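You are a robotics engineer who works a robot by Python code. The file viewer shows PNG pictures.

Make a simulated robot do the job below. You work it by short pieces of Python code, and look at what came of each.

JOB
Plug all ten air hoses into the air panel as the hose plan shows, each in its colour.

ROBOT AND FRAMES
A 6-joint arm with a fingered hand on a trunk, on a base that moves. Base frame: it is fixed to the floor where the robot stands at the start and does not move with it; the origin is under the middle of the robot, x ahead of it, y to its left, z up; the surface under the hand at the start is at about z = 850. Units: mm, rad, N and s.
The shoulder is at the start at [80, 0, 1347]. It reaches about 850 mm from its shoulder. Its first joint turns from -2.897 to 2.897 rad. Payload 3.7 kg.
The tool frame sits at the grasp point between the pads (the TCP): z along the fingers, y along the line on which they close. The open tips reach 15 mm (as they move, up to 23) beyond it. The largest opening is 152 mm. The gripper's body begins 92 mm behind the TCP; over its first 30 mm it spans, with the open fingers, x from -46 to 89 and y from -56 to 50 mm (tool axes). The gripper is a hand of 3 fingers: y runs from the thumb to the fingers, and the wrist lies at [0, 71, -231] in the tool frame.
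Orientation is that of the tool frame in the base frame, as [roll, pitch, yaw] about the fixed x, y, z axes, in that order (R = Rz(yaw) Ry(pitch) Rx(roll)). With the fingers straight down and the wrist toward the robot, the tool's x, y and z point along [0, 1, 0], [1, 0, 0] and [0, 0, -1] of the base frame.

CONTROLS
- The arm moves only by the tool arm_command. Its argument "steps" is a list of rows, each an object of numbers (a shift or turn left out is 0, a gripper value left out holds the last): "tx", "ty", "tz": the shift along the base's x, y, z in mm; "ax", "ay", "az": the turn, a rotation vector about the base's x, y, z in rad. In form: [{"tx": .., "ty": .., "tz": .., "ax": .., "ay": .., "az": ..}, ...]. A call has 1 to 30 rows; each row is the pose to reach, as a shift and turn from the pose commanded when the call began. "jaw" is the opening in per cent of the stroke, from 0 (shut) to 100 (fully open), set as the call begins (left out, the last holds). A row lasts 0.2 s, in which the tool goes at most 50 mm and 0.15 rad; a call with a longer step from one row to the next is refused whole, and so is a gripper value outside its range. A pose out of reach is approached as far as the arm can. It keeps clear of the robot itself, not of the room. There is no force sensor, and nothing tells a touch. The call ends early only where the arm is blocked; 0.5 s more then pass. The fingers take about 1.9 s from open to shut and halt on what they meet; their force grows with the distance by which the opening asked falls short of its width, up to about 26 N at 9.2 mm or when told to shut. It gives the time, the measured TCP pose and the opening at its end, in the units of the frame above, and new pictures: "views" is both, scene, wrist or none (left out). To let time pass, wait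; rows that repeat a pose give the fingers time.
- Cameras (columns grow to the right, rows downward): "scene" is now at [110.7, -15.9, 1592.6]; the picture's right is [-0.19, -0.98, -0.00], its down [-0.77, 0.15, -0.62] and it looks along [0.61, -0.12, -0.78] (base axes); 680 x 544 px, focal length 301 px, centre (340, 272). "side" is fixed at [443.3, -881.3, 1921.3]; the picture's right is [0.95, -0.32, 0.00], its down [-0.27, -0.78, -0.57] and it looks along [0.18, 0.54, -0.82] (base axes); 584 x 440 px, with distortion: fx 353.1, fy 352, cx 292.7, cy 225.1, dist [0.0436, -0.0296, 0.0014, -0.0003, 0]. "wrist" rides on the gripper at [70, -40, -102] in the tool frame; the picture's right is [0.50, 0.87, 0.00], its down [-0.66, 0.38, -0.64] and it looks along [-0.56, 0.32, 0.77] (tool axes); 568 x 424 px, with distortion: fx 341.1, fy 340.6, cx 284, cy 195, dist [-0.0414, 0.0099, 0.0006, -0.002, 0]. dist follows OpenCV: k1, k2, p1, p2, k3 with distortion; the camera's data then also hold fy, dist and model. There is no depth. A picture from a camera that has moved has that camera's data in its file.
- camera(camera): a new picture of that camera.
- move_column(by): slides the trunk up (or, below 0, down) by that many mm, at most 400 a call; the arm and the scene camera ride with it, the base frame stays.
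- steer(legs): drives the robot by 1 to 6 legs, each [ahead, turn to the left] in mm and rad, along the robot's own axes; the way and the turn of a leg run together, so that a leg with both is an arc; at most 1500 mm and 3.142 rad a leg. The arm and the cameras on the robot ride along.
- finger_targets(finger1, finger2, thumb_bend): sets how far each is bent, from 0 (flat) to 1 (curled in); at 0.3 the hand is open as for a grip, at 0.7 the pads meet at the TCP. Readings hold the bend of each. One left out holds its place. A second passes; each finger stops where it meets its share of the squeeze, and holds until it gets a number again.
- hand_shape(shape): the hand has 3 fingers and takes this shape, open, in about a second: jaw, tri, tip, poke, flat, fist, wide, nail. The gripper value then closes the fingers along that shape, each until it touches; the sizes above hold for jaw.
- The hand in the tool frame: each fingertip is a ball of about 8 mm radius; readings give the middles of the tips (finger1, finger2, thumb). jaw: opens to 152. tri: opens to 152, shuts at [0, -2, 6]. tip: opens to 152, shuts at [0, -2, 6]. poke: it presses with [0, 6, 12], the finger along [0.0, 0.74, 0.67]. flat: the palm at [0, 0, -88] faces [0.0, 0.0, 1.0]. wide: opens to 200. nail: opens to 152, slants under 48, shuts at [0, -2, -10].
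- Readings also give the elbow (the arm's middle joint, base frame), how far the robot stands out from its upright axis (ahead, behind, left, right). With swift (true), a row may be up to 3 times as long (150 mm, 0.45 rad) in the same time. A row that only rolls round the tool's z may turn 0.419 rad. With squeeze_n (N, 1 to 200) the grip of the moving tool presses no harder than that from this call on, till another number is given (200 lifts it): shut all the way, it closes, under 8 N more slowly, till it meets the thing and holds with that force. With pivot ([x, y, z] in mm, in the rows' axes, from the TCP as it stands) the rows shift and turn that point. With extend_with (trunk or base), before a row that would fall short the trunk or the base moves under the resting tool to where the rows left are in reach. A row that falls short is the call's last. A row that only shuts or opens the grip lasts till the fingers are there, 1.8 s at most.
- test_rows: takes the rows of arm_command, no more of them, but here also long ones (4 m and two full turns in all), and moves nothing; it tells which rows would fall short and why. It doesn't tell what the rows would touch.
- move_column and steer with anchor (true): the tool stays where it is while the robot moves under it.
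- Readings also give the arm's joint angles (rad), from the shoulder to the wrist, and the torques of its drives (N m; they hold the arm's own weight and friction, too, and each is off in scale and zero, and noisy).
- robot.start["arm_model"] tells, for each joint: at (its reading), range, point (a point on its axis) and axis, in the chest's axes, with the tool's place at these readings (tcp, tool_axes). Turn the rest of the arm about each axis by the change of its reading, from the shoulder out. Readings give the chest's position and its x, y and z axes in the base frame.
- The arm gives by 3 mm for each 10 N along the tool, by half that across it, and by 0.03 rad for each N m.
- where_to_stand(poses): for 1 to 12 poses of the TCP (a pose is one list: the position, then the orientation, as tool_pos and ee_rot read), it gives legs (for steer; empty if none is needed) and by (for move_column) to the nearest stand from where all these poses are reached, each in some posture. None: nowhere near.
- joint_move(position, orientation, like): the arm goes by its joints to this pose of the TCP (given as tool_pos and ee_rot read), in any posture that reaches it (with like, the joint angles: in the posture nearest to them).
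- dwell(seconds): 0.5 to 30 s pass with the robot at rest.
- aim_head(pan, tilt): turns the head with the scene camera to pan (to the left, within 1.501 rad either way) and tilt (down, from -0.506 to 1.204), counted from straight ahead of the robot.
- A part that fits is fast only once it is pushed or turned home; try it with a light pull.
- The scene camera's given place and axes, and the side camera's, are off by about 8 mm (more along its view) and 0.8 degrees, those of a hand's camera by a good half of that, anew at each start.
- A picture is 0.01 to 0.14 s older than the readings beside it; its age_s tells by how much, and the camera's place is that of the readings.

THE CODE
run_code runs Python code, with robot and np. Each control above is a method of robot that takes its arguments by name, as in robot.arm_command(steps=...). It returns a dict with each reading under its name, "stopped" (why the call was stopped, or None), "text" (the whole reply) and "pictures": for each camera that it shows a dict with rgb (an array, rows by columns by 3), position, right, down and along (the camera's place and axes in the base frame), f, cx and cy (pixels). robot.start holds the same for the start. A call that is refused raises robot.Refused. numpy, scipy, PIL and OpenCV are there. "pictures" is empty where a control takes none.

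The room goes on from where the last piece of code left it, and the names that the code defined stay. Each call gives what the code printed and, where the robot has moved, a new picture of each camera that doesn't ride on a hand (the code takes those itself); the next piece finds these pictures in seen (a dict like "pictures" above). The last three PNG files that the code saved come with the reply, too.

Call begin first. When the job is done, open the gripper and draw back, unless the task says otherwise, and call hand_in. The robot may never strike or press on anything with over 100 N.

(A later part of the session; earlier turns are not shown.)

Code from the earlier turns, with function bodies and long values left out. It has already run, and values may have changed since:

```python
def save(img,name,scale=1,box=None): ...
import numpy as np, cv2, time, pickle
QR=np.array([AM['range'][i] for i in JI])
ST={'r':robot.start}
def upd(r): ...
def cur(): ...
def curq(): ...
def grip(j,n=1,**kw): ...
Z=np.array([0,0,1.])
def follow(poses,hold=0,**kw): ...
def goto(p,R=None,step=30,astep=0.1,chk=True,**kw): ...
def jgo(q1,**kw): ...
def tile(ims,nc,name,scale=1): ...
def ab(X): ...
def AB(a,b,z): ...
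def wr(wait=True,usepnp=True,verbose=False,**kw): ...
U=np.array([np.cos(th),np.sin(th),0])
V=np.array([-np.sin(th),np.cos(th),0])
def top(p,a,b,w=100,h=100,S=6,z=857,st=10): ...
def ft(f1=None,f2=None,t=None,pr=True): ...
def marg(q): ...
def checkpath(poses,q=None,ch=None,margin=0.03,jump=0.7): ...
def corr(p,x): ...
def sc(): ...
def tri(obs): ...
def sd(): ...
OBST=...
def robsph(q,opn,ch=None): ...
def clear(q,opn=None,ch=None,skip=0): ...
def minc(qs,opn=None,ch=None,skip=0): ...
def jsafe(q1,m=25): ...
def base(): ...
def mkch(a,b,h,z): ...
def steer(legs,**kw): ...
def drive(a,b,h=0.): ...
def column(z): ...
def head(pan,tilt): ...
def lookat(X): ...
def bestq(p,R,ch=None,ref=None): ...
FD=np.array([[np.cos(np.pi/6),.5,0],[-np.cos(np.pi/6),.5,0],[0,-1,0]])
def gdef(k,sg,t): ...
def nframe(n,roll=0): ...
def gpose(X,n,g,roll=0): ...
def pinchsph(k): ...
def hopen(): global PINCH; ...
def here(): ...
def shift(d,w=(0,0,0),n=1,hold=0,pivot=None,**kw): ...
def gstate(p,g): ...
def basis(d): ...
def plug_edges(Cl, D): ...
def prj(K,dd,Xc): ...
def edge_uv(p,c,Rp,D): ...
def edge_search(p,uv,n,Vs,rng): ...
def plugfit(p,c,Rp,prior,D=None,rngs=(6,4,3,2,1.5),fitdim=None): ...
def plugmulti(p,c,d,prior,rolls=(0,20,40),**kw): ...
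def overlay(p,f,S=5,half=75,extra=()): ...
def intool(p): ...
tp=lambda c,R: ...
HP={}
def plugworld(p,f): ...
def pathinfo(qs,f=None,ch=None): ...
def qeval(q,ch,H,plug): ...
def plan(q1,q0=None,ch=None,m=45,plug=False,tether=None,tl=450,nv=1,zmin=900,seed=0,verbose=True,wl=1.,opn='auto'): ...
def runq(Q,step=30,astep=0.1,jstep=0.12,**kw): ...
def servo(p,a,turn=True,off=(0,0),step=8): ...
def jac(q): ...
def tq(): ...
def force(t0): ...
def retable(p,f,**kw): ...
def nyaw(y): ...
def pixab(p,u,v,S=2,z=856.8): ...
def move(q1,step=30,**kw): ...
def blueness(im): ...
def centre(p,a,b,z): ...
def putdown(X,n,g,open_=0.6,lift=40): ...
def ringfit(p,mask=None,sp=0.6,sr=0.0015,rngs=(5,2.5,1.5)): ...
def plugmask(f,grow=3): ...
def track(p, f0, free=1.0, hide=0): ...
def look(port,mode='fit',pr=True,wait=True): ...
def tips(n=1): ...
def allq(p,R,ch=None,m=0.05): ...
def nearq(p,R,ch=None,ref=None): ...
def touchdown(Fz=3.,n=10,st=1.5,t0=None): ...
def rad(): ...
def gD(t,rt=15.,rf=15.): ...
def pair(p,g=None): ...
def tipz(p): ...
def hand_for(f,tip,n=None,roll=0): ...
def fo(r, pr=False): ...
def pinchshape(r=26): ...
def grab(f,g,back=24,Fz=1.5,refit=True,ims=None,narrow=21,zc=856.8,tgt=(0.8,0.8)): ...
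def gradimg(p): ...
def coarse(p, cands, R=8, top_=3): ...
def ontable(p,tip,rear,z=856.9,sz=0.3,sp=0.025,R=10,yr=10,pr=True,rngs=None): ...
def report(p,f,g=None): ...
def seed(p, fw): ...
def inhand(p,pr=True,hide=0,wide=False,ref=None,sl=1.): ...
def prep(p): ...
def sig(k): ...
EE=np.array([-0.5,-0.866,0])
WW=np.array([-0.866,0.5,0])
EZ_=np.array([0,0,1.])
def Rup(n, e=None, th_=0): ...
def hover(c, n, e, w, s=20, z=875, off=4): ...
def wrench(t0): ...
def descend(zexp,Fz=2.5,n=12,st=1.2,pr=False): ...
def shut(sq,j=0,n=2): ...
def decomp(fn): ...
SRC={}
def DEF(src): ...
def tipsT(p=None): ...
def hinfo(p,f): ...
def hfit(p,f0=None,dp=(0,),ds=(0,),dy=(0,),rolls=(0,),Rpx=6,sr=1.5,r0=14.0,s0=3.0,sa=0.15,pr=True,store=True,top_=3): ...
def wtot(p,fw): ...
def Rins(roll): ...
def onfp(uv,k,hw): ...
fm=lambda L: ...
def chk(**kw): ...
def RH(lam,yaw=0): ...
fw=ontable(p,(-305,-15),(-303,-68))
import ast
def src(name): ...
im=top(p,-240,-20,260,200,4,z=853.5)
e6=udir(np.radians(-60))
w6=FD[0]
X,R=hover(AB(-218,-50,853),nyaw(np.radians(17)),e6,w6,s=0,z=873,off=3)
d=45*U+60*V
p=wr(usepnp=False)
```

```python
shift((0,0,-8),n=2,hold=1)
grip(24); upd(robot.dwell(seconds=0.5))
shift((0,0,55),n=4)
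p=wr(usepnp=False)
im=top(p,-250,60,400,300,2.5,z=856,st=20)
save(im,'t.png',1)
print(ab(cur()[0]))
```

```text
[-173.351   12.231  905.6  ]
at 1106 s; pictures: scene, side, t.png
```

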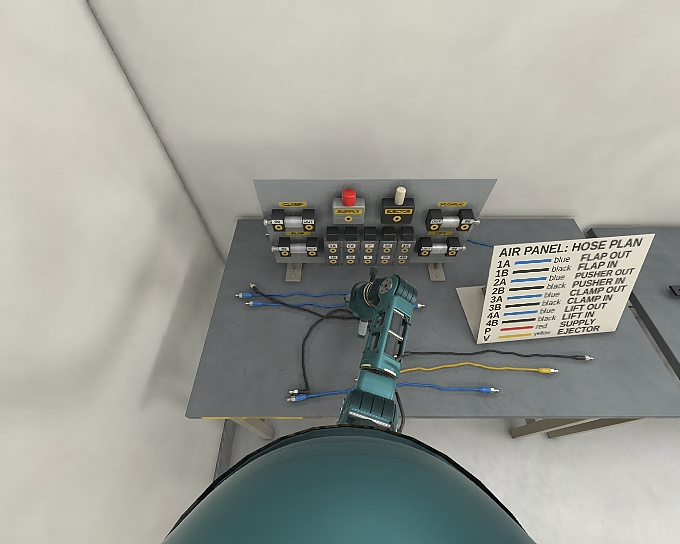

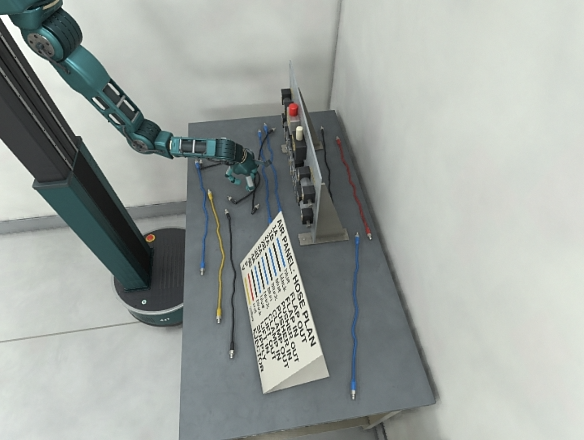

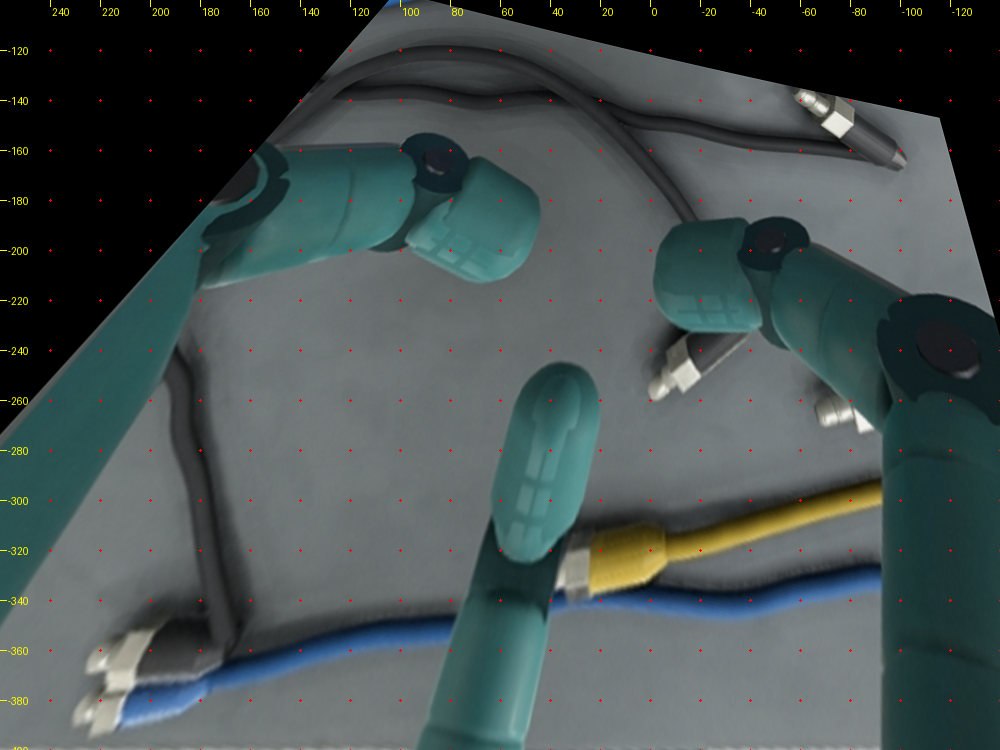

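```python
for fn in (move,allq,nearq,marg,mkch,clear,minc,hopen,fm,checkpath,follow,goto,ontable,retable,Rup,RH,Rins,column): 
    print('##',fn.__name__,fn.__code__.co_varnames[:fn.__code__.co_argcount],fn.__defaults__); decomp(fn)
print(OBST)
src('standscore'); src('qm')
```

```text
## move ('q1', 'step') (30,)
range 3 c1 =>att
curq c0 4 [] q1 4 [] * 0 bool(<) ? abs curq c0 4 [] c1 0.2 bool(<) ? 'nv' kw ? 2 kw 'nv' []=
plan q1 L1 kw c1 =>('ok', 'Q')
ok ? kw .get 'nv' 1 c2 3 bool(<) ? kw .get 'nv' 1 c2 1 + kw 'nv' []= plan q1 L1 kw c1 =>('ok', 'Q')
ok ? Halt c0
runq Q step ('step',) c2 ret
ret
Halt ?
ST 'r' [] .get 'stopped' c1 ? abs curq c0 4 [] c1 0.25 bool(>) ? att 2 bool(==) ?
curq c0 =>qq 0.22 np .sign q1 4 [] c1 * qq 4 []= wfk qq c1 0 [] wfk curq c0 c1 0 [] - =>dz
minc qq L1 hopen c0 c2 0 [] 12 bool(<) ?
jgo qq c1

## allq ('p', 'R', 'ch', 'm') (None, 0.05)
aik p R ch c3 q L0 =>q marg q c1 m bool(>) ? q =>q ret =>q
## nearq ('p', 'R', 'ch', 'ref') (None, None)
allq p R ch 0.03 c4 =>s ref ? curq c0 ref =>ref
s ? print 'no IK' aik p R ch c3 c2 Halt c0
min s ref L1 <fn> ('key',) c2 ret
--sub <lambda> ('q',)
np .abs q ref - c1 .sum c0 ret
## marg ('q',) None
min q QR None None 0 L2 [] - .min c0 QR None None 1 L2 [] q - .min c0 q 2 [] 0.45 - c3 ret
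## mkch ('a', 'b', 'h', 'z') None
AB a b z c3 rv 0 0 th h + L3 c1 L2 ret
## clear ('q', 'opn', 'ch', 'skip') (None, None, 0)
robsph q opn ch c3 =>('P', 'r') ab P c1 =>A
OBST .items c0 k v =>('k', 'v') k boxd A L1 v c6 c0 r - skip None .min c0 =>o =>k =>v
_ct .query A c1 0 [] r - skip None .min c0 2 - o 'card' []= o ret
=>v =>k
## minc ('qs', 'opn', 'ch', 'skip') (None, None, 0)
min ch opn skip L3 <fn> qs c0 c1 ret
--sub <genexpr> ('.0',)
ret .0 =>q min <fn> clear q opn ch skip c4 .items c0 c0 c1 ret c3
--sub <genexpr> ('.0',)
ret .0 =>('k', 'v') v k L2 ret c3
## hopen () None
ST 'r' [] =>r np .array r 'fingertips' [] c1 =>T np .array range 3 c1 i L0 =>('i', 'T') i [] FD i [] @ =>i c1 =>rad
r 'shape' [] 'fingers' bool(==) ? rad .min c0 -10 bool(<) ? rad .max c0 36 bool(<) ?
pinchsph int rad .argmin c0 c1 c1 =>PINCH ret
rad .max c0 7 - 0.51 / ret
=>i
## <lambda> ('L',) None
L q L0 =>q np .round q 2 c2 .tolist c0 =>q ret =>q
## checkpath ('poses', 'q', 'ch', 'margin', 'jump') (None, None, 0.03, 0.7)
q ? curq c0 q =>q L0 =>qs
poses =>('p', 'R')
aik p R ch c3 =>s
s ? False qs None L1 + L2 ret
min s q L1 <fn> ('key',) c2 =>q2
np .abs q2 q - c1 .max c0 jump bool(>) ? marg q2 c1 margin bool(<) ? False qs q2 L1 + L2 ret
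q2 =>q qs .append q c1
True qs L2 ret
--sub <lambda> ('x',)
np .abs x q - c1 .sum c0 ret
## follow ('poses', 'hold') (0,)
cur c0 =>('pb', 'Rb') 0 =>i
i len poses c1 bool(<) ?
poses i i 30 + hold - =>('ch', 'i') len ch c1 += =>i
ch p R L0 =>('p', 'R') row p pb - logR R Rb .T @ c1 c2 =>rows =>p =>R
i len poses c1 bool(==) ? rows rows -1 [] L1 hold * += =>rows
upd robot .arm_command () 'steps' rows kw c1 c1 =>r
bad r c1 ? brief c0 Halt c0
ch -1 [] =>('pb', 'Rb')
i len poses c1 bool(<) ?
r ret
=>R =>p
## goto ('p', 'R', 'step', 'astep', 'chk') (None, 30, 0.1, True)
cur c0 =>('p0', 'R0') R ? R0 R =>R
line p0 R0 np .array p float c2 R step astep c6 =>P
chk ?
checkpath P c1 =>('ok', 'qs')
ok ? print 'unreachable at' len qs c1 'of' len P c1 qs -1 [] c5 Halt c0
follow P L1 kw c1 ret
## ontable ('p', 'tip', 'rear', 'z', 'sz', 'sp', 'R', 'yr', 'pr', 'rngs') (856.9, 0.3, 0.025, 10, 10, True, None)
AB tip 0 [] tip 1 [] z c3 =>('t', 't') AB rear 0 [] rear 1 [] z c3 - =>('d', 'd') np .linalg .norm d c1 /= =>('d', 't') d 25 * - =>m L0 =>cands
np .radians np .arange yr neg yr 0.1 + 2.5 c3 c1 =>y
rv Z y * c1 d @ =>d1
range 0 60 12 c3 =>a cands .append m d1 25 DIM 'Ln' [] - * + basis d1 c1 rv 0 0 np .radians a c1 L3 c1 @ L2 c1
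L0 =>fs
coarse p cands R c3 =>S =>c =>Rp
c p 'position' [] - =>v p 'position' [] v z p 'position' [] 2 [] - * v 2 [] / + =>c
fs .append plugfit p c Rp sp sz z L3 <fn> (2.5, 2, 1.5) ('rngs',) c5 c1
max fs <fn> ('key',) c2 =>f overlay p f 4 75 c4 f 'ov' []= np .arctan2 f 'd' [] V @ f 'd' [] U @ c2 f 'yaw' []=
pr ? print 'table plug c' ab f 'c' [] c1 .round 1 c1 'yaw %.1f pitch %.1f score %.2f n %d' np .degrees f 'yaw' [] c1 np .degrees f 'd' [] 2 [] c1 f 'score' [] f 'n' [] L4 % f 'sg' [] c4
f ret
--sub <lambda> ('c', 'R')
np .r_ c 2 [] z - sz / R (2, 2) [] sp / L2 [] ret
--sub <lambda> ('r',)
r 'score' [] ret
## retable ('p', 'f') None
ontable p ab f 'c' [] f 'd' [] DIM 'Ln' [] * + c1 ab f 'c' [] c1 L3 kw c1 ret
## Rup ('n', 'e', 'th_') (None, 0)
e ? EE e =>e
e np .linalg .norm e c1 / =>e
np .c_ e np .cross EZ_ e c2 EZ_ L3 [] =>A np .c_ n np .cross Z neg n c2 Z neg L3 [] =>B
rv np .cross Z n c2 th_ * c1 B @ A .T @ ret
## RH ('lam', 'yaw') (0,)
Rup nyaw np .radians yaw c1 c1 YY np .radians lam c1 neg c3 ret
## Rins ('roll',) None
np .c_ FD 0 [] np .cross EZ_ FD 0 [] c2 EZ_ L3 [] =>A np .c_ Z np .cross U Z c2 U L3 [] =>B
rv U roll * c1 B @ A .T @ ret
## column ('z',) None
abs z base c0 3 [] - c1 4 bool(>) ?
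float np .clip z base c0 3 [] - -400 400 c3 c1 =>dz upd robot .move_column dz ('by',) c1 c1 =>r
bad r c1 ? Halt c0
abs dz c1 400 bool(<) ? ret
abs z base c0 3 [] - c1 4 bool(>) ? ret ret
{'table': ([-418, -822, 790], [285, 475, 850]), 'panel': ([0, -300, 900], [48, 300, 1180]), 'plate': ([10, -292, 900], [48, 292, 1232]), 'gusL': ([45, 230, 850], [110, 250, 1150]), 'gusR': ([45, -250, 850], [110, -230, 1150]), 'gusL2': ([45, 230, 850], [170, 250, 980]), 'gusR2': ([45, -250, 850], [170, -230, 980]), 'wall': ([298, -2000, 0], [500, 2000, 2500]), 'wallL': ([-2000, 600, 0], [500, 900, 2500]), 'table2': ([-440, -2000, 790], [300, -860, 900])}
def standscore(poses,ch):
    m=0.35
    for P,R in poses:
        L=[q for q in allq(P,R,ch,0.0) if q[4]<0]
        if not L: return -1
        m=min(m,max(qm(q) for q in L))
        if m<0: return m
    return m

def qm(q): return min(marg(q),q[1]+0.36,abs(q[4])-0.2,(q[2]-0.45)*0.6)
at 1106 s; pictures: none, as the robot has not moved
```

```python
n=nyaw(np.radians(128))
X,R=hover(AB(-250,-11,857),n,-EE,WW,s=21,z=900,off=5)
for z in (1467,1400,1335):
    a0,b0,h0,z0=base()
    print(z,[np.round(q,2) for q in allq(X,R,mkch(a0,b0,0,z),0.0)])
print(curq(),QR)
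decomp(plan); decomp(runq); decomp(jgo)
```

```text
1467 [array([ 0.11,  0.15,  1.53, -0.67, -1.5 , -1.84])]
1400 [array([ 0.11,  0.17,  1.76, -0.68, -1.69, -1.99])]
1335 [array([ 0.11,  0.24,  1.93, -0.71, -1.87, -2.15])]
[ 0.307  0.293  1.351  0.641 -1.346  1.97 ] [[-2.862  2.862]
 [-1.152  2.164]
 [ 0.035  2.566]
 [-2.862  2.862]
 [-2.007  0.96 ]
 [-3.002  3.002]]
q0 ? curq c0 q0 =>q0 ch ? chest c0 =>ch np .array q1 float c2 =>q1
opn 'auto' bool(==) ? hopen c0 opn =>('o', 'o') ? PINCH handsph o c1 =>H
plug ? np .vstack H np .r_ gA 'G' [] gA 'd' [] 34 * + 6 L2 [] L2 c1 =>H
qeval q0 ch H plug c4 qeval q1 ch H plug c4 =>e0 =>e1 nv 1 bool(==) ? 14 18 =>N
np .linspace 0 1 N 1 + c3 1 -1 =>ts
np .minimum m np .minimum e0 0 [] ts 200 * + e1 0 [] 1 ts - 200 * + c2 2 - c2 =>lim np .minimum zmin np .minimum e0 1 [] 2 [] ts 200 * + e1 1 [] 2 [] 1 ts - 200 * + c2 c2 =>zl
nv q0 q1 L3 <fn> =>curve
H ch curve e0 e1 lim plug q0 q1 tether tl ts wl zl L14 <fn> =>res
None =>best np .random .default_rng seed c1 =>rng
range 5 c1 =>k
k 0 bool(==) ? np .zeros 6 nv * c1 rng .normal 0 0.35 6 nv * c3 =>x0
least_squares res x0 25 None ('max_nfev', 'diff_step') c4 =>s_
np .abs s_ .fun None len ts c1 c1 .max c0 3 * =>viol
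best ? s_ .cost best 0 [] bool(<) ? s_ .cost s_ .x viol L3 =>best
viol 10 bool(<) ?
curve best 1 [] np .linspace 0 1 61 c3 c2 =>Q Q q L0 =>q qeval q ch H plug c4 =>E =>q np .array E e L0 =>e e 0 [] =>e c1 =>c
np .linspace 0 1 61 c3 =>tt np .minimum m 0.5 * np .minimum e0 0 [] tt 50 * + e1 0 [] 1 tt - 50 * + c2 4 - c2 =>need
c need >= .all c0 ? min <fn> Q 2 -2 c0 c1 0.015 > =>ok
verbose ? print 'plan ok' ok 'min clr %.0f' c .min c0 % 'len %.0f' np .linalg .norm np .diff E e L0 =>e e 1 [] =>e 0 ('axis',) c2 1 ('axis',) c2 .sum c0 % 'zmax %.0f' max <fn> E c0 c1 % tether ? '' 'tether %.0f' max tether L1 <fn> E c0 c1 % c6
ok Q L2 ret
=>q =>e
=>e
--sub curve ('x', 't')
np .array range nv c1 k L0 =>k np .sin np .pi k 1 + * t * c1 =>k c1 .T =>B
q0 q1 q0 - t None None None L2 [] * + B x .reshape nv 6 c2 @ + ret
=>k
--sub res ('x',)
curve x ts c2 =>('Q', 'Q') q L0 =>q qeval q ch H plug c4 =>E =>q np .array E e L0 =>('e', 'e') 0 [] =>e c1 =>c np .array e0 1 [] L1 E e L0 =>('e', 'e') 1 [] =>e + e1 1 [] L1 + c1 =>X
np .maximum lim c - 0 c2 3 / np .diff X 0 ('axis',) c2 .ravel c0 60 / x 0.8 * np .maximum QR None None 0 L2 [] 0.07 + Q - 0 c2 .ravel c0 60 * np .maximum Q QR None None 1 L2 [] - 0.07 + 0 c2 .ravel c0 60 * np .maximum 0.55 Q None None 2 L2 [] - 0 c2 40 * np .maximum zl X 1 -1 2 L2 [] - 0 c2 5 / L7 =>r
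np .vstack q0 Q q1 L3 c1 =>('Qa', 'r') .append np .diff Qa None None 3 L2 [] c1 np .exp Qa 1 None 4 L2 [] Qa None -1 4 L2 [] + 2 / 0.3 / 2 ** neg c1 * 25 * c1
plug ? r np .array E e L0 =>('e', 'e') 2 [] gA 'd' [] @ 2 [] =>e c1 1.5 * wl * np .array E e L0 =>('e', 'e') 2 [] gA 'F' [] None None 1 L2 [] @ 2 [] =>e c1 1.5 * wl * L2 += =>r
tether ? r .append np .maximum np .linalg .norm X 1 -1 tether - 1 ('axis',) c2 tl - 0 c2 5 / c1
np .concatenate r c1 ret
=>q =>e =>e
=>e =>e
--sub <genexpr> ('.0',)
ret .0 =>q marg q c1 ret c3
--sub <genexpr> ('.0',)
ret .0 =>('e', 'e') 1 [] 2 [] ret c3
--sub <genexpr> ('.0',)
ret .0 =>e np .linalg .norm e 1 [] tether - c1 ret c3
0 ('interp1d',) =>interp1d
interp1d np .linspace 0 1 len Q c1 c3 Q 0 ('axis',) c3 np .linspace 0 1 400 c3 c1 =>Qf cur c0 =>('p0', 'R0') wfk Qf 0 [] c1 =>('pm', 'Rm') logR R0 Rm .T @ c1 =>w0
Qf q L0 =>q wfk q c1 =>PS =>q enumerate PS c1 i p R L0 =>i =>p =>R p p0 pm - 1 i 399 / - * + rv w0 1 i 399 / - * c1 R @ L2 =>PS =>p =>i =>R
np .r_ 0 np .cumsum zip PS PS 1 None Qf Qf 1 None c4 a b qa qb L0 =>a =>b =>qa =>qb max np .linalg .norm a 0 [] b 0 [] - c1 step / np .arccos np .clip np .trace a 1 [] b 1 [] .T @ c1 1 - 2 / -1 1 c3 c1 astep / np .abs qa qb - c1 .max c0 jstep / c3 =>qb =>qa =>b =>a c1 L2 [] =>c
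max int np .ceil c -1 [] c1 c1 1 c2 =>n range n c1 i L0 =>i min int np .searchsorted c c -1 [] i 1 + * n / 1e-09 - c2 c1 399 c2 =>idx =>i 399 idx -1 []=
follow idx i L0 =>('i', 'PS') i [] =>i L1 kw c1 =>r
np .abs curq c0 Q -1 [] - c1 .max c0 0.25 bool(>) ? print 'posture differs' curq c0 Q -1 [] c3
r ret
=>q =>R =>p =>i
=>qb =>qa =>b =>a
=>i
=>i
follow jposes np .array q1 float c2 c1 L1 kw c1 ret
at 1106 s; pictures: none, as the robot has not moved
```

```python
q=nearq(X,R)
shift((0,0,40),n=2)
move(q)
print(curq(),ab(cur()[0]))
p=wr(usepnp=False)
save(top(p,-240,-20,200,160,4,z=856.9),'t.png',1)
fw=ontable(p,(-258,0),(-225,-42)); save(fw['ov'],'o.png',1)
```

```text
plan ok True min clr 35 len 220 zmax 985 
Traceback (most recent call last):
  File "code165", line 3, in <module>
    move(q)
    ~~~~^^^
Refused: row 1 steps farther than a row can; nothing moved
at 1106 s; pictures: scene, side
```

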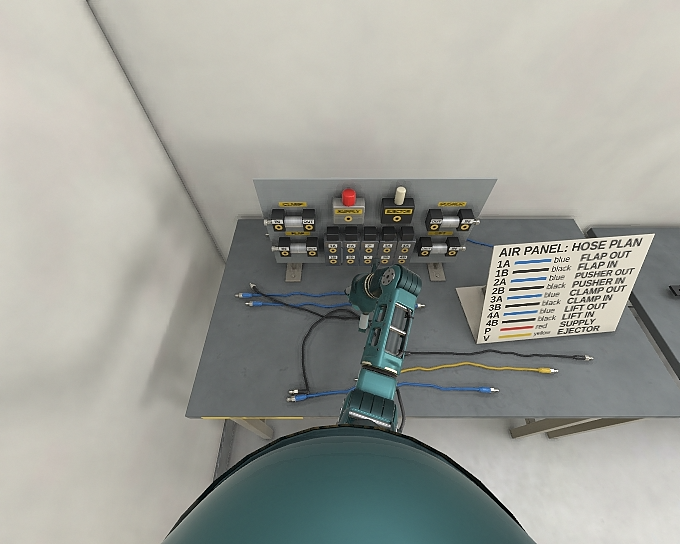

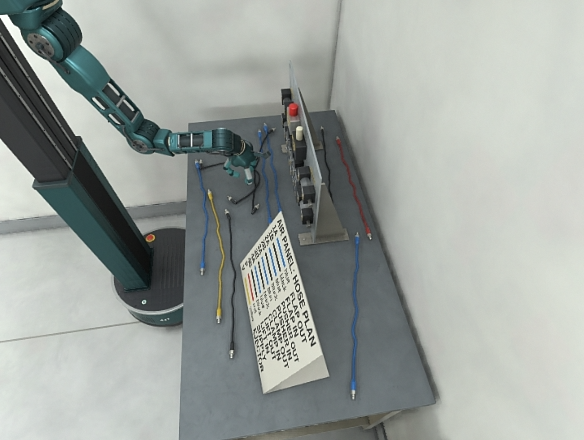

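```python
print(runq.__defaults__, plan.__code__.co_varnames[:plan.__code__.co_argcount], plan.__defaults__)
_follow0=follow
DEF('''
def follow(poses,hold=0,**kw):
    p0,R0=cur(); L=[]
    for P,R in poses:
        if np.linalg.norm(P-p0)>46 or np.linalg.norm(logR(R@R0.T))>0.138: L+=line(p0,R0,P,R,44,0.13)
        else: L.append((P,R))
        p0,R0=P,R
    return _follow0(L,hold,**kw)
''')
move(q)
print(curq(),ab(cur()[0]))
p=wr(usepnp=False)
save(top(p,-240,-20,200,160,4,z=856.9),'t.png',1)
fw=ontable(p,(-258,0),(-225,-42)); save(fw['ov'],'o.png',1)
```

```text
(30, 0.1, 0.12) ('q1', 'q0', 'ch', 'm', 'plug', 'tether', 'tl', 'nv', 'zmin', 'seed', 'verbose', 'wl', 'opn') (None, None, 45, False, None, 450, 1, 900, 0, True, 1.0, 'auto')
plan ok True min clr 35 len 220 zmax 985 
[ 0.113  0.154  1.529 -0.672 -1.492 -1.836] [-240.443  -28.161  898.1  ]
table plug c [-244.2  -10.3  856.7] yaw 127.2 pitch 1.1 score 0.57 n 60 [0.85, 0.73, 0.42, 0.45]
at 1116 s; pictures: scene, side, t.png, o.png
```

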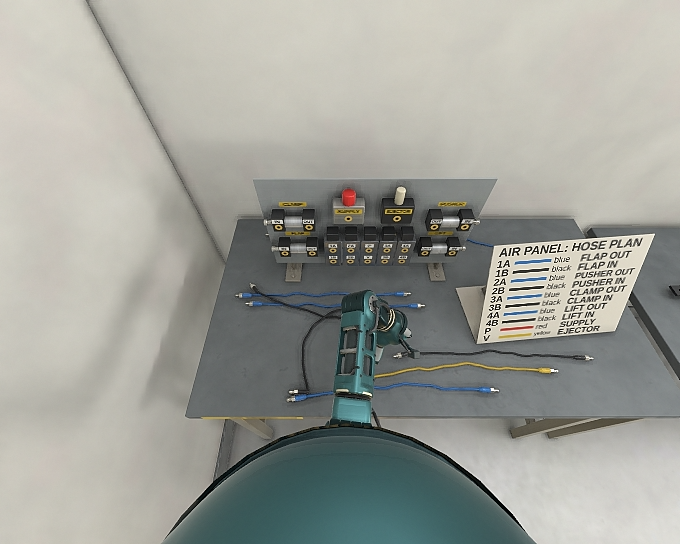

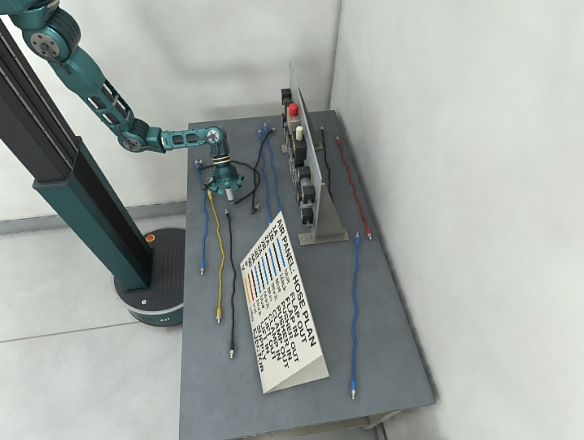

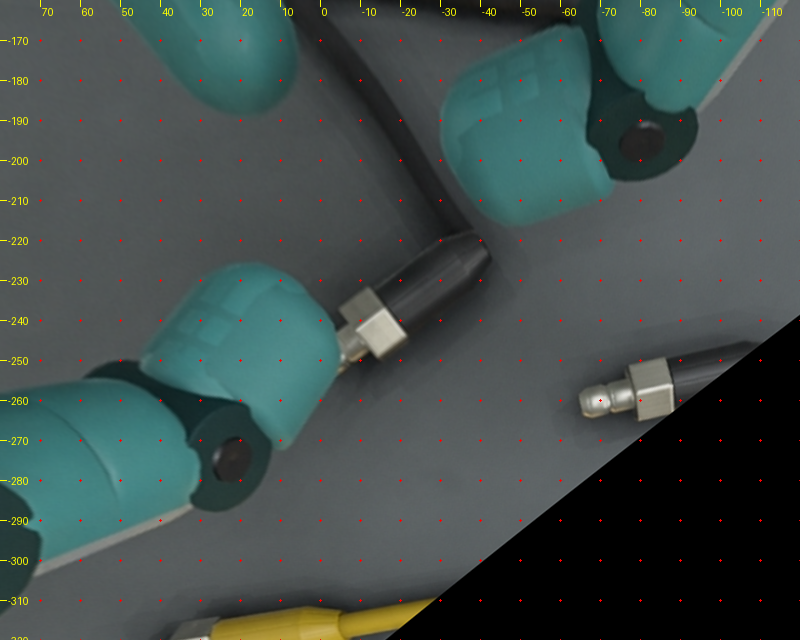

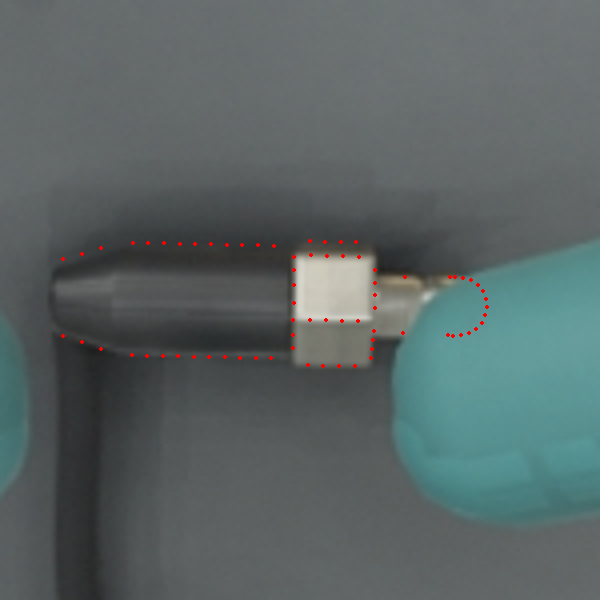

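```python
p,f=npick(fw,s=19.5,e=-EE,w=WW,sq=(5,12,22))
save(p['rgb'],'w.png',1.5); save(f['ov'],'o.png',1)
```

```text
touch at cmd z 846.1 [ 1.  -0.7 -4.7]
tcp z 847.9
opening 20.3 [[13.7, 8.1, -10.4], [-14.9, 9.5, -10.2], [0.1, -18.5, -11.3]]
opening 17.2 [[11.0, 7.4, -12.2], [-13.9, 8.2, -11.0], [-0.2, -15.3, -11.3]]
opening 15.3 [[9.5, 5.2, -12.7], [-15.7, 7.8, -11.2], [0.5, -14.9, -13.4]]
hand: pivot -4.7 side 7.3 s 21.9 out 2.4 offw 4.8 | tips s [12.1 19.5 34. ] r [13.2 11.2 13.3] score 0.80 n 39 [0.79, 0.83, 0.86, 0.89]
at 1126 s; pictures: scene, side, w.png, o.png
```

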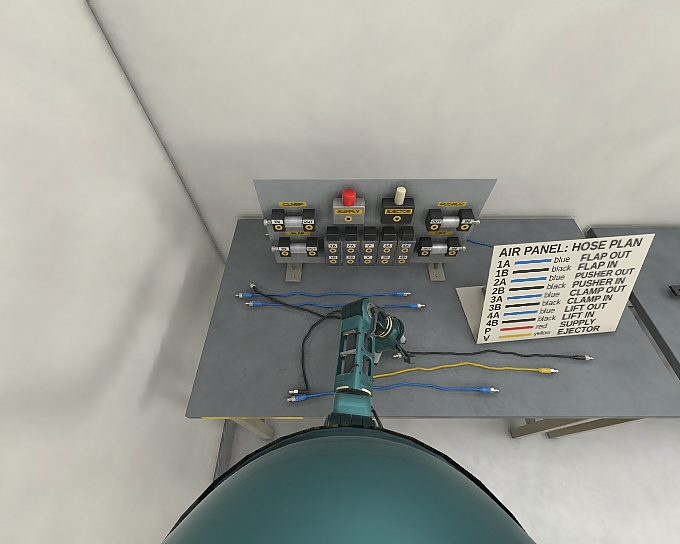

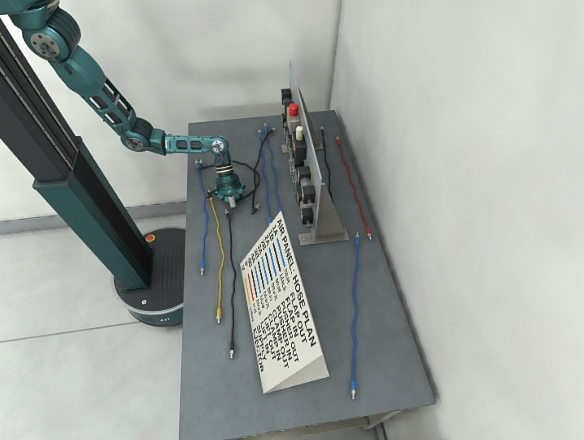

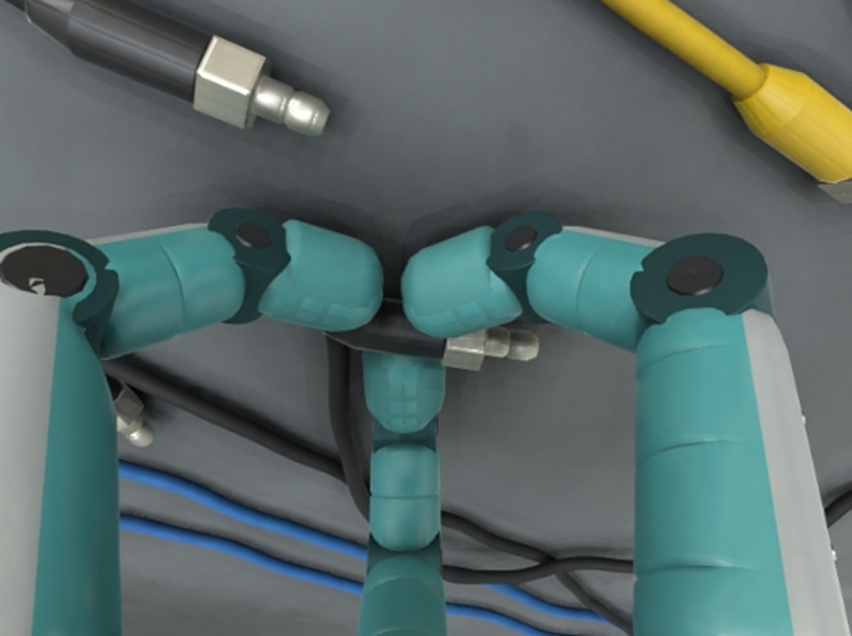

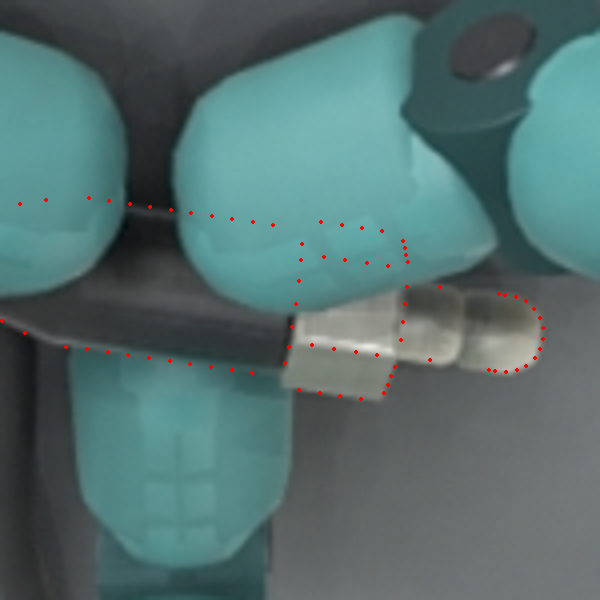

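```python
shift((0,0,70),n=5)
toa(-610)
print(base(),ab(cur()[0]))
poses=[(AB(-130,40,945),RL(-90,20)),(AB(-110,150,950),RL(-125,35)),(AB(-90,240,950),RH(40))]
print(via(poses,go=False)[0])
via(poses)
p=wr(usepnp=False); f=hfit(p,dp=(-4,0,4),ds=(-2,0,2),dy=(-4,0,4),r0=12.5,sr=2.5)
save(p['rgb'],'w.png',1.5); print(curq())
```

```text
(np.float64(-611.026472228128), np.float64(80.64211555326553), np.float64(0.0011832420503199437), np.float64(1467.7)) [-167.053  -29.932  924.5  ]
True
hand: pivot -5.8 side 5.3 s 22.1 out 4.2 offw 7.0 | tips s [12.7 19.9 33.7] r [15.   8.7 15.1] score 0.82 n 39 [0.72, 0.99, 0.76, 0.98]
[-0.438  0.251  1.55  -0.003 -1.801  0.44 ]
at 1136 s; pictures: scene, side, w.png
```

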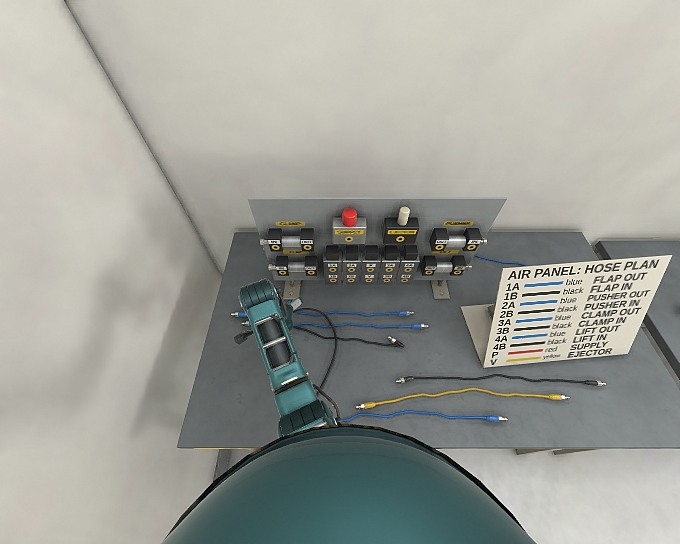

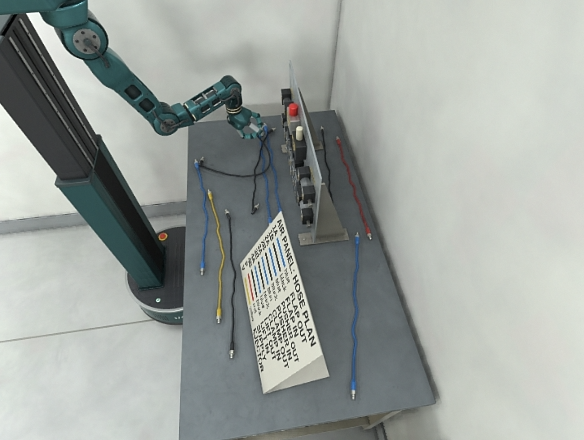

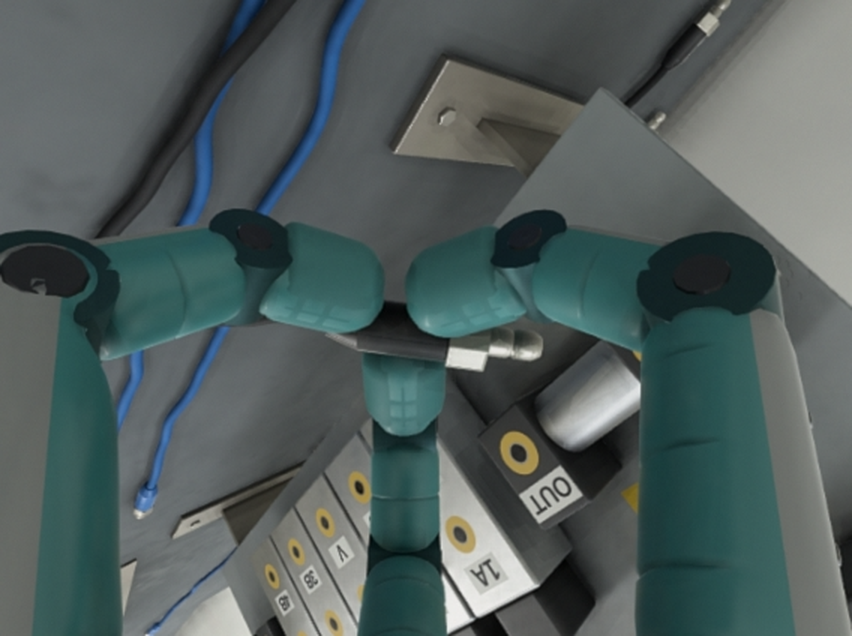

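```python
shut(14,n=3); ft(t=0.59)
p=wr(usepnp=False); f=hfit2(p,dp=(-8,0,8),dy=(-16,-8,0,8,16),ds=(-4,-2,0,2,4),rolls=(0,20,40),Rpx=8)
save(p['rgb'],'w.png',1.5); save(f['ov'],'o.png',1)
```

```text
opening 16.8 [[10.0, 5.7, -12.9], [-15.1, 7.4, -12.2], [0.4, -13.8, -11.7]]
{'thumb_bend': 0.59} bend [0.73, 0.73, 0.59] tips [[11.7, 6.9, -12.1], [-10.9, 7.3, -12.9], [0.1, -21.6, -1.6]] open 16.8
hand: pivot -27.2 side 9.1 s 15.7 out 3.2 offx -1.2 | tips s [14.2 17.1 44.1] r [12.7 10.6  9.9] score 0.73 n 47 [0.71, 0.92, 0.61, 0.48]
at 1139 s; pictures: scene, side, w.png, o.png
```

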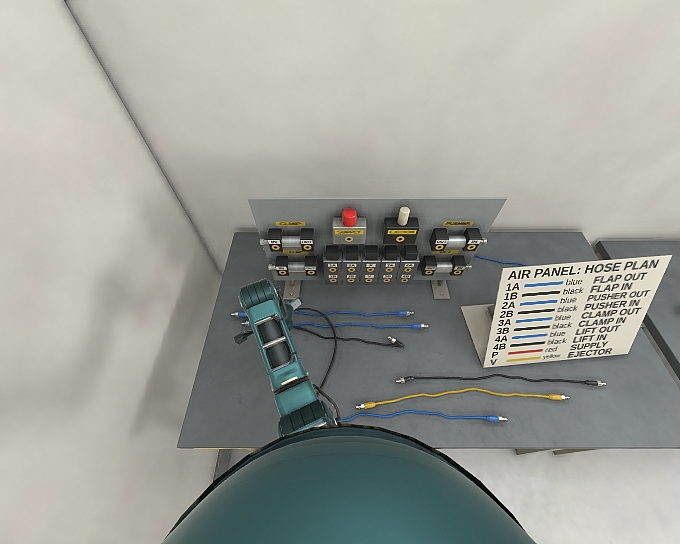

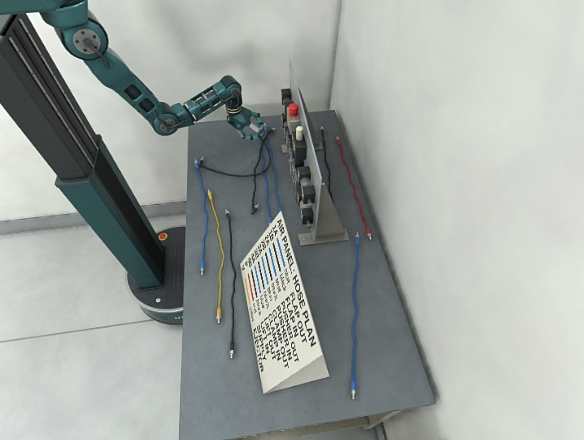

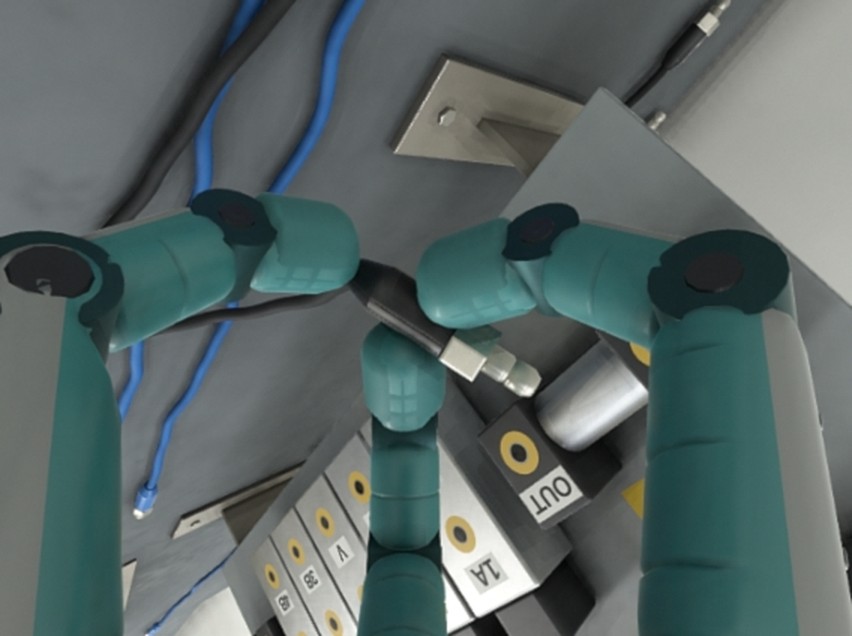

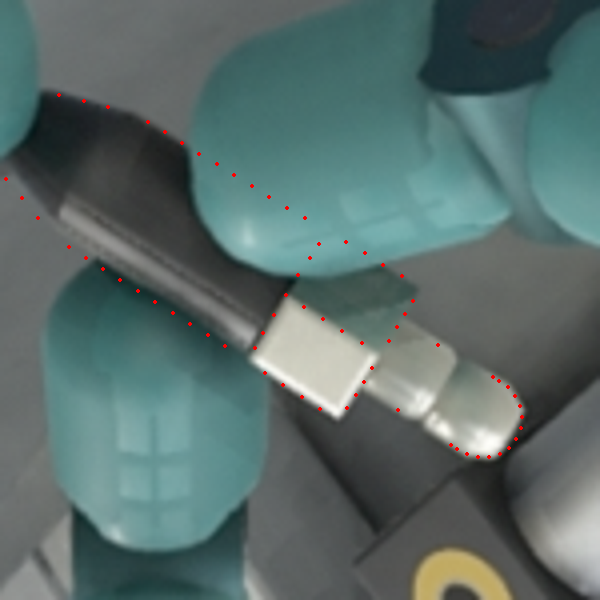

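```python
ft(t=0.47)
p=wr(usepnp=False); f=hfit2(p,dp=(-8,0,8),dy=(-8,0,8),ds=(-2,0,2),rolls=(0,20,40),Rpx=8)
save(p['rgb'],'w.png',1.5)
T=tipsT()
for lam in (20,25,30,35,40,45):
    for phi in (f['piv'],-10,10,30):
        P,R=hookpose(f,lam,phi,245,978.5)
        J=[ab(P+R@(FD[k]*r+EZ_*z)) for k,r,z,_,_ in fjoints(T)]
        print(lam,round(phi),'handa %.1f'%handa(P,R),'tip',J[0].round(0),'D',J[1].round(0),'K',J[2].round(0),'body',ab(P+R@np.array([0,50,-92])).round(0))
```

```text
{'thumb_bend': 0.47} bend [0.73, 0.74, 0.41] tips [[11.7, 6.9, -12.1], [-10.9, 7.3, -12.9], [0.6, -40.4, 0.6]] open 34.4
hand: pivot -31.2 side 8.8 s 15.4 out 5.4 offx -2.2 | tips s [14.  16.7 62.2] r [14.4 10.6 21.2] score 0.76 n 47 [0.65, 0.87, 0.73, 0.81]
20 -31 handa 8.2 tip [-15. 258. 959.] D [ -8. 274. 967.] K [ -5. 294. 995.] body [  -3.  243. 1048.]
20 -10 handa 2.0 tip [-21. 258. 966.] D [-14. 274. 974.] K [ -11.  294. 1002.] body [  -9.  243. 1055.]
20 10 handa -1.0 tip [-24. 258. 975.] D [-17. 274. 983.] K [ -14.  294. 1011.] body [ -12.  243. 1063.]
20 30 handa -1.0 tip [-24. 258. 983.] D [-17. 274. 991.] K [ -14.  294. 1019.] body [ -12.  243. 1071.]
25 -31 handa 6.6 tip [-13. 258. 958.] D [ -7. 274. 966.] K [ -7. 294. 994.] body [  -9.  243. 1047.]
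25 -10 handa -0.1 tip [-20. 258. 964.] D [-14. 274. 973.] K [ -14.  294. 1001.] body [ -16.  243. 1053.]
25 10 handa -3.9 tip [-24. 258. 972.] D [-18. 274. 981.] K [ -17.  294. 1009.] body [ -20.  243. 1061.]
25 30 handa -4.7 tip [-25. 258. 981.] D [-18. 274. 989.] K [ -18.  294. 1017.] body [ -20.  243. 1070.]
30 -31 handa 5.8 tip [-12. 258. 956.] D [ -6. 274. 965.] K [ -9. 294. 993.] body [ -15.  243. 1045.]
30 -10 handa -1.5 tip [-19. 258. 962.] D [-14. 274. 971.] K [-16. 294. 999.] body [ -23.  243. 1051.]
30 10 handa -6.0 tip [-24. 258. 970.] D [-18. 274. 979.] K [ -20.  294. 1007.] body [ -27.  243. 1059.]
30 30 handa -7.5 tip [-25. 258. 979.] D [-20. 274. 987.] K [ -22.  294. 1015.] body [ -29.  243. 1068.]
35 -31 handa 6.7 tip [-10. 258. 955.] D [ -5. 274. 964.] K [-10. 294. 992.] body [ -21.  243. 1043.]
35 -10 handa -1.1 tip [-18. 258. 960.] D [-13. 274. 969.] K [-18. 294. 997.] body [ -29.  243. 1048.]
35 10 handa -6.2 tip [-23. 258. 967.] D [-18. 274. 977.] K [ -23.  294. 1004.] body [ -34.  243. 1056.]
35 30 handa -8.6 tip [-25. 258. 976.] D [-21. 274. 985.] K [ -25.  294. 1013.] body [ -37.  243. 1064.]
40 -31 handa 7.6 tip [ -8. 258. 954.] D [ -4. 274. 963.] K [-11. 294. 990.] body [ -27.  243. 1041.]
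40 -10 handa -0.6 tip [-17. 258. 958.] D [-13. 274. 968.] K [-20. 294. 995.] body [ -35.  243. 1045.]
40 10 handa -6.4 tip [-22. 258. 965.] D [-18. 274. 975.] K [ -25.  294. 1002.] body [ -41.  243. 1052.]
40 30 handa -9.4 tip [-25. 258. 973.] D [-21. 274. 983.] K [ -29.  294. 1010.] body [ -44.  243. 1060.]
45 -31 handa 8.5 tip [ -6. 258. 952.] D [ -3. 274. 962.] K [-13. 294. 989.] body [ -33.  243. 1038.]
45 -10 handa -0.1 tip [-15. 258. 956.] D [-12. 274. 966.] K [-21. 294. 993.] body [ -41.  243. 1041.]
45 10 handa -6.4 tip [-21. 258. 963.] D [-18. 274. 973.] K [-28. 294. 999.] body [ -48.  243. 1048.]
45 30 handa -10.1 tip [-25. 258. 971.] D [-22. 274. 981.] K [ -31.  294. 1007.] body [ -52.  243. 1056.]
at 1140 s; pictures: scene, side, w.png
```

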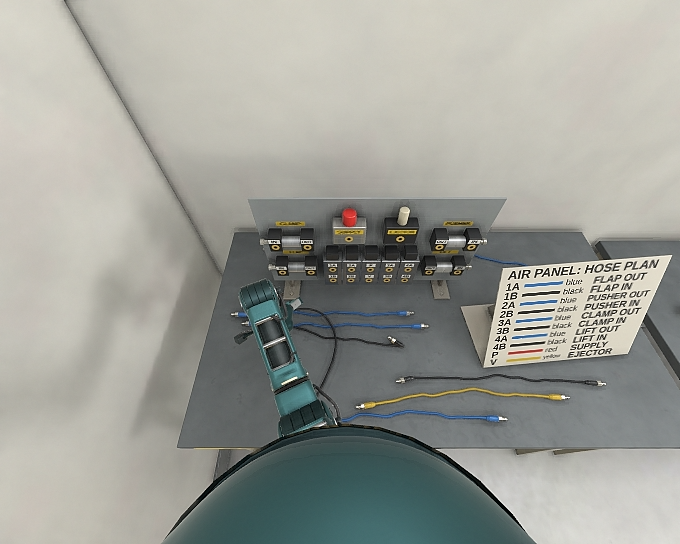

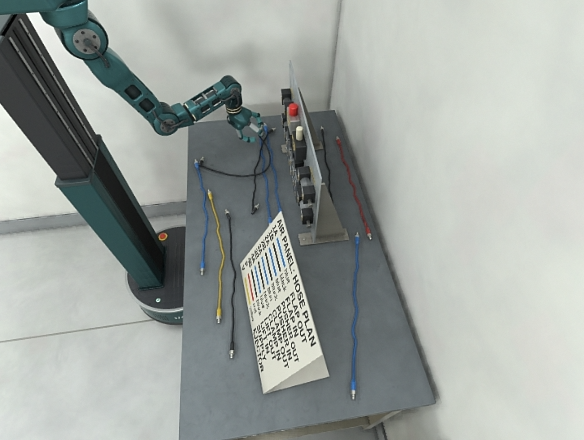

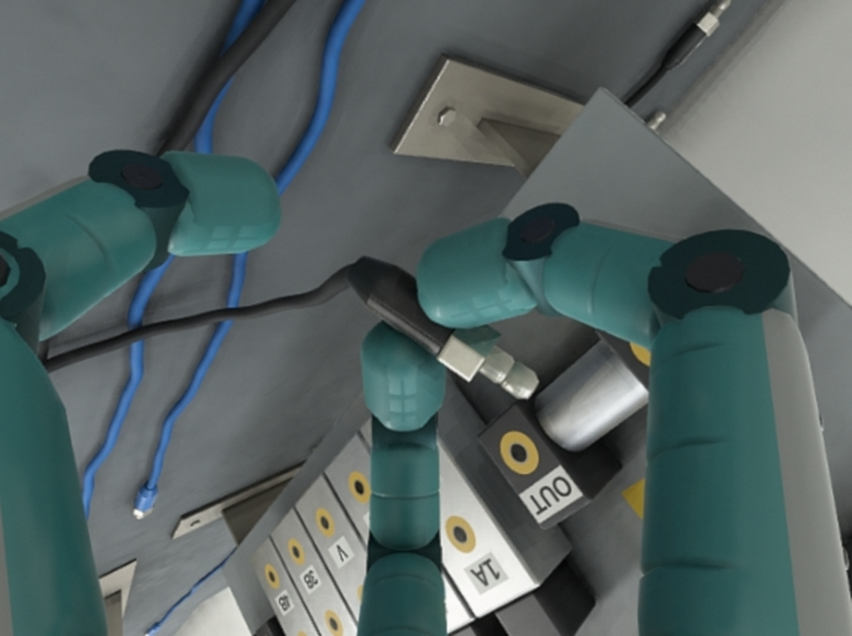

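```python
f0=HP['f']
P,R=hookpose(f0,32,f0['piv'],245,978.5,dz=-7)
goto(P-30*U,R,step=15); goto(P,R,step=6)
p=wr(usepnp=False); ims=[p['rgb']]
via([hookpose(f0,32,f0['piv'],245,978.5),hookpose(f0,32,-15,245,978.5),hookpose(f0,35,0,245,978.5),hookpose(f0,40,14,245,978.5)],step=3)
p=wr(usepnp=False); ims.append(p['rgb'])
f=hfit2(p,repivot(f0,14),dp=(-24,-16,-8,0,8),dy=(-8,0,8),ds=(-2,0,2,4),rolls=(0,20,40),Rpx=8)
tile(ims,2,'w.png',1.2); save(f['ov'],'o.png',1)
```

```text
hand: pivot 13.9 side 5.6 s 17.4 out 4.9 offx -3.0 | tips s [16.3 18.6 61.6] r [15.  10.1 19.7] score 0.85 n 39 [0.84, 0.85, 0.96, 0.86]
at 1146 s; pictures: scene, side, w.png, o.png
```

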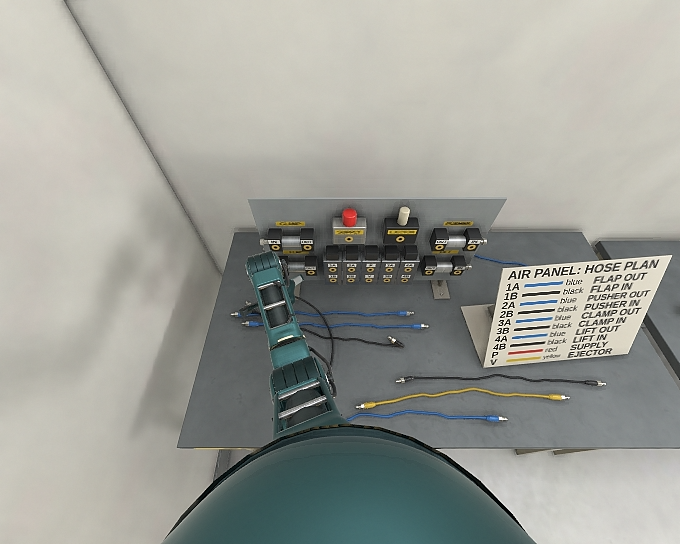

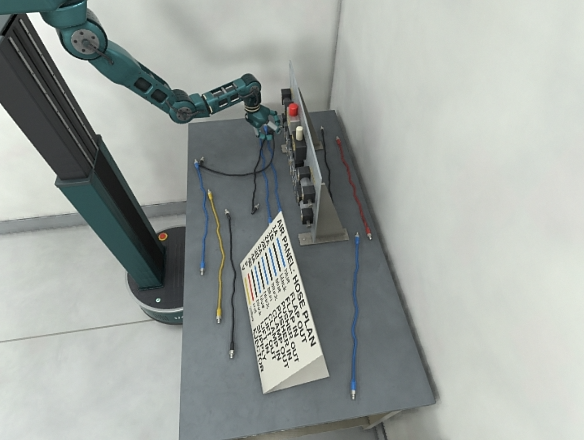

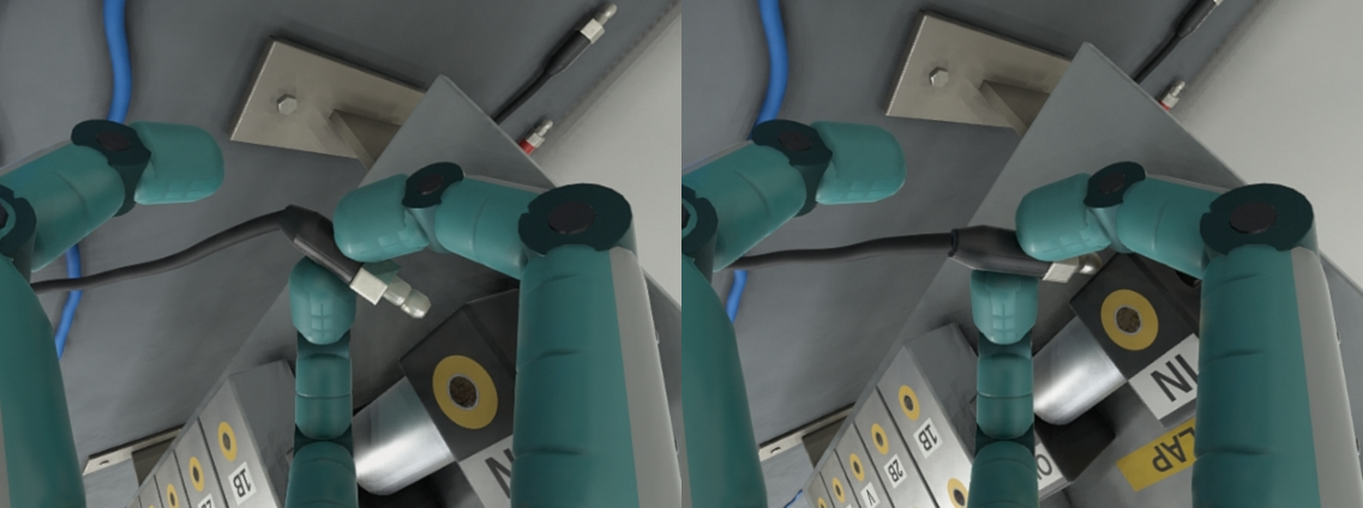

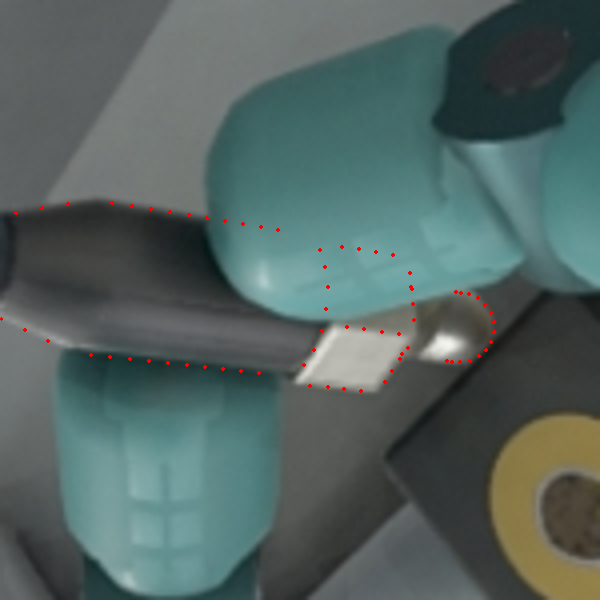

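```python
f1=HP['f']
via([hookpose(f1,l,ph,245,978.5) for l,ph in ((45,28),(49,42),(54,56),(60,72),(66,88))],step=3)
p=wr(usepnp=False); ims=[p['rgb']]
shift(-12*U-3*Z,n=3); shift(-30*U,n=3)
p=wr(usepnp=False); ims.append(p['rgb'])
f=hfit2(p,repivot(f1,88),dp=(-16,-8,0,8),dy=(-8,0,8),ds=(-2,0,2,4,6),rolls=(0,20,40),Rpx=8)
tile(ims,2,'w.png',1.2); save(f['ov'],'o.png',1)
print(tipsT())
```

```text
hand: pivot 65.4 side -7.6 s 31.9 out 8.1 offx -0.2 | tips s [31.8 32.  37.7] r [11.8 11.1 37.2] score 0.02 n 20 [0.79, 0.01, 0.01, 0.0]
[[  8.9   5.3 -14.8]
 [ -7.2   3.7 -16.7]
 [ -0.1 -39.1  -2.3]]
at 1152 s; pictures: scene, side, w.png, o.png
```

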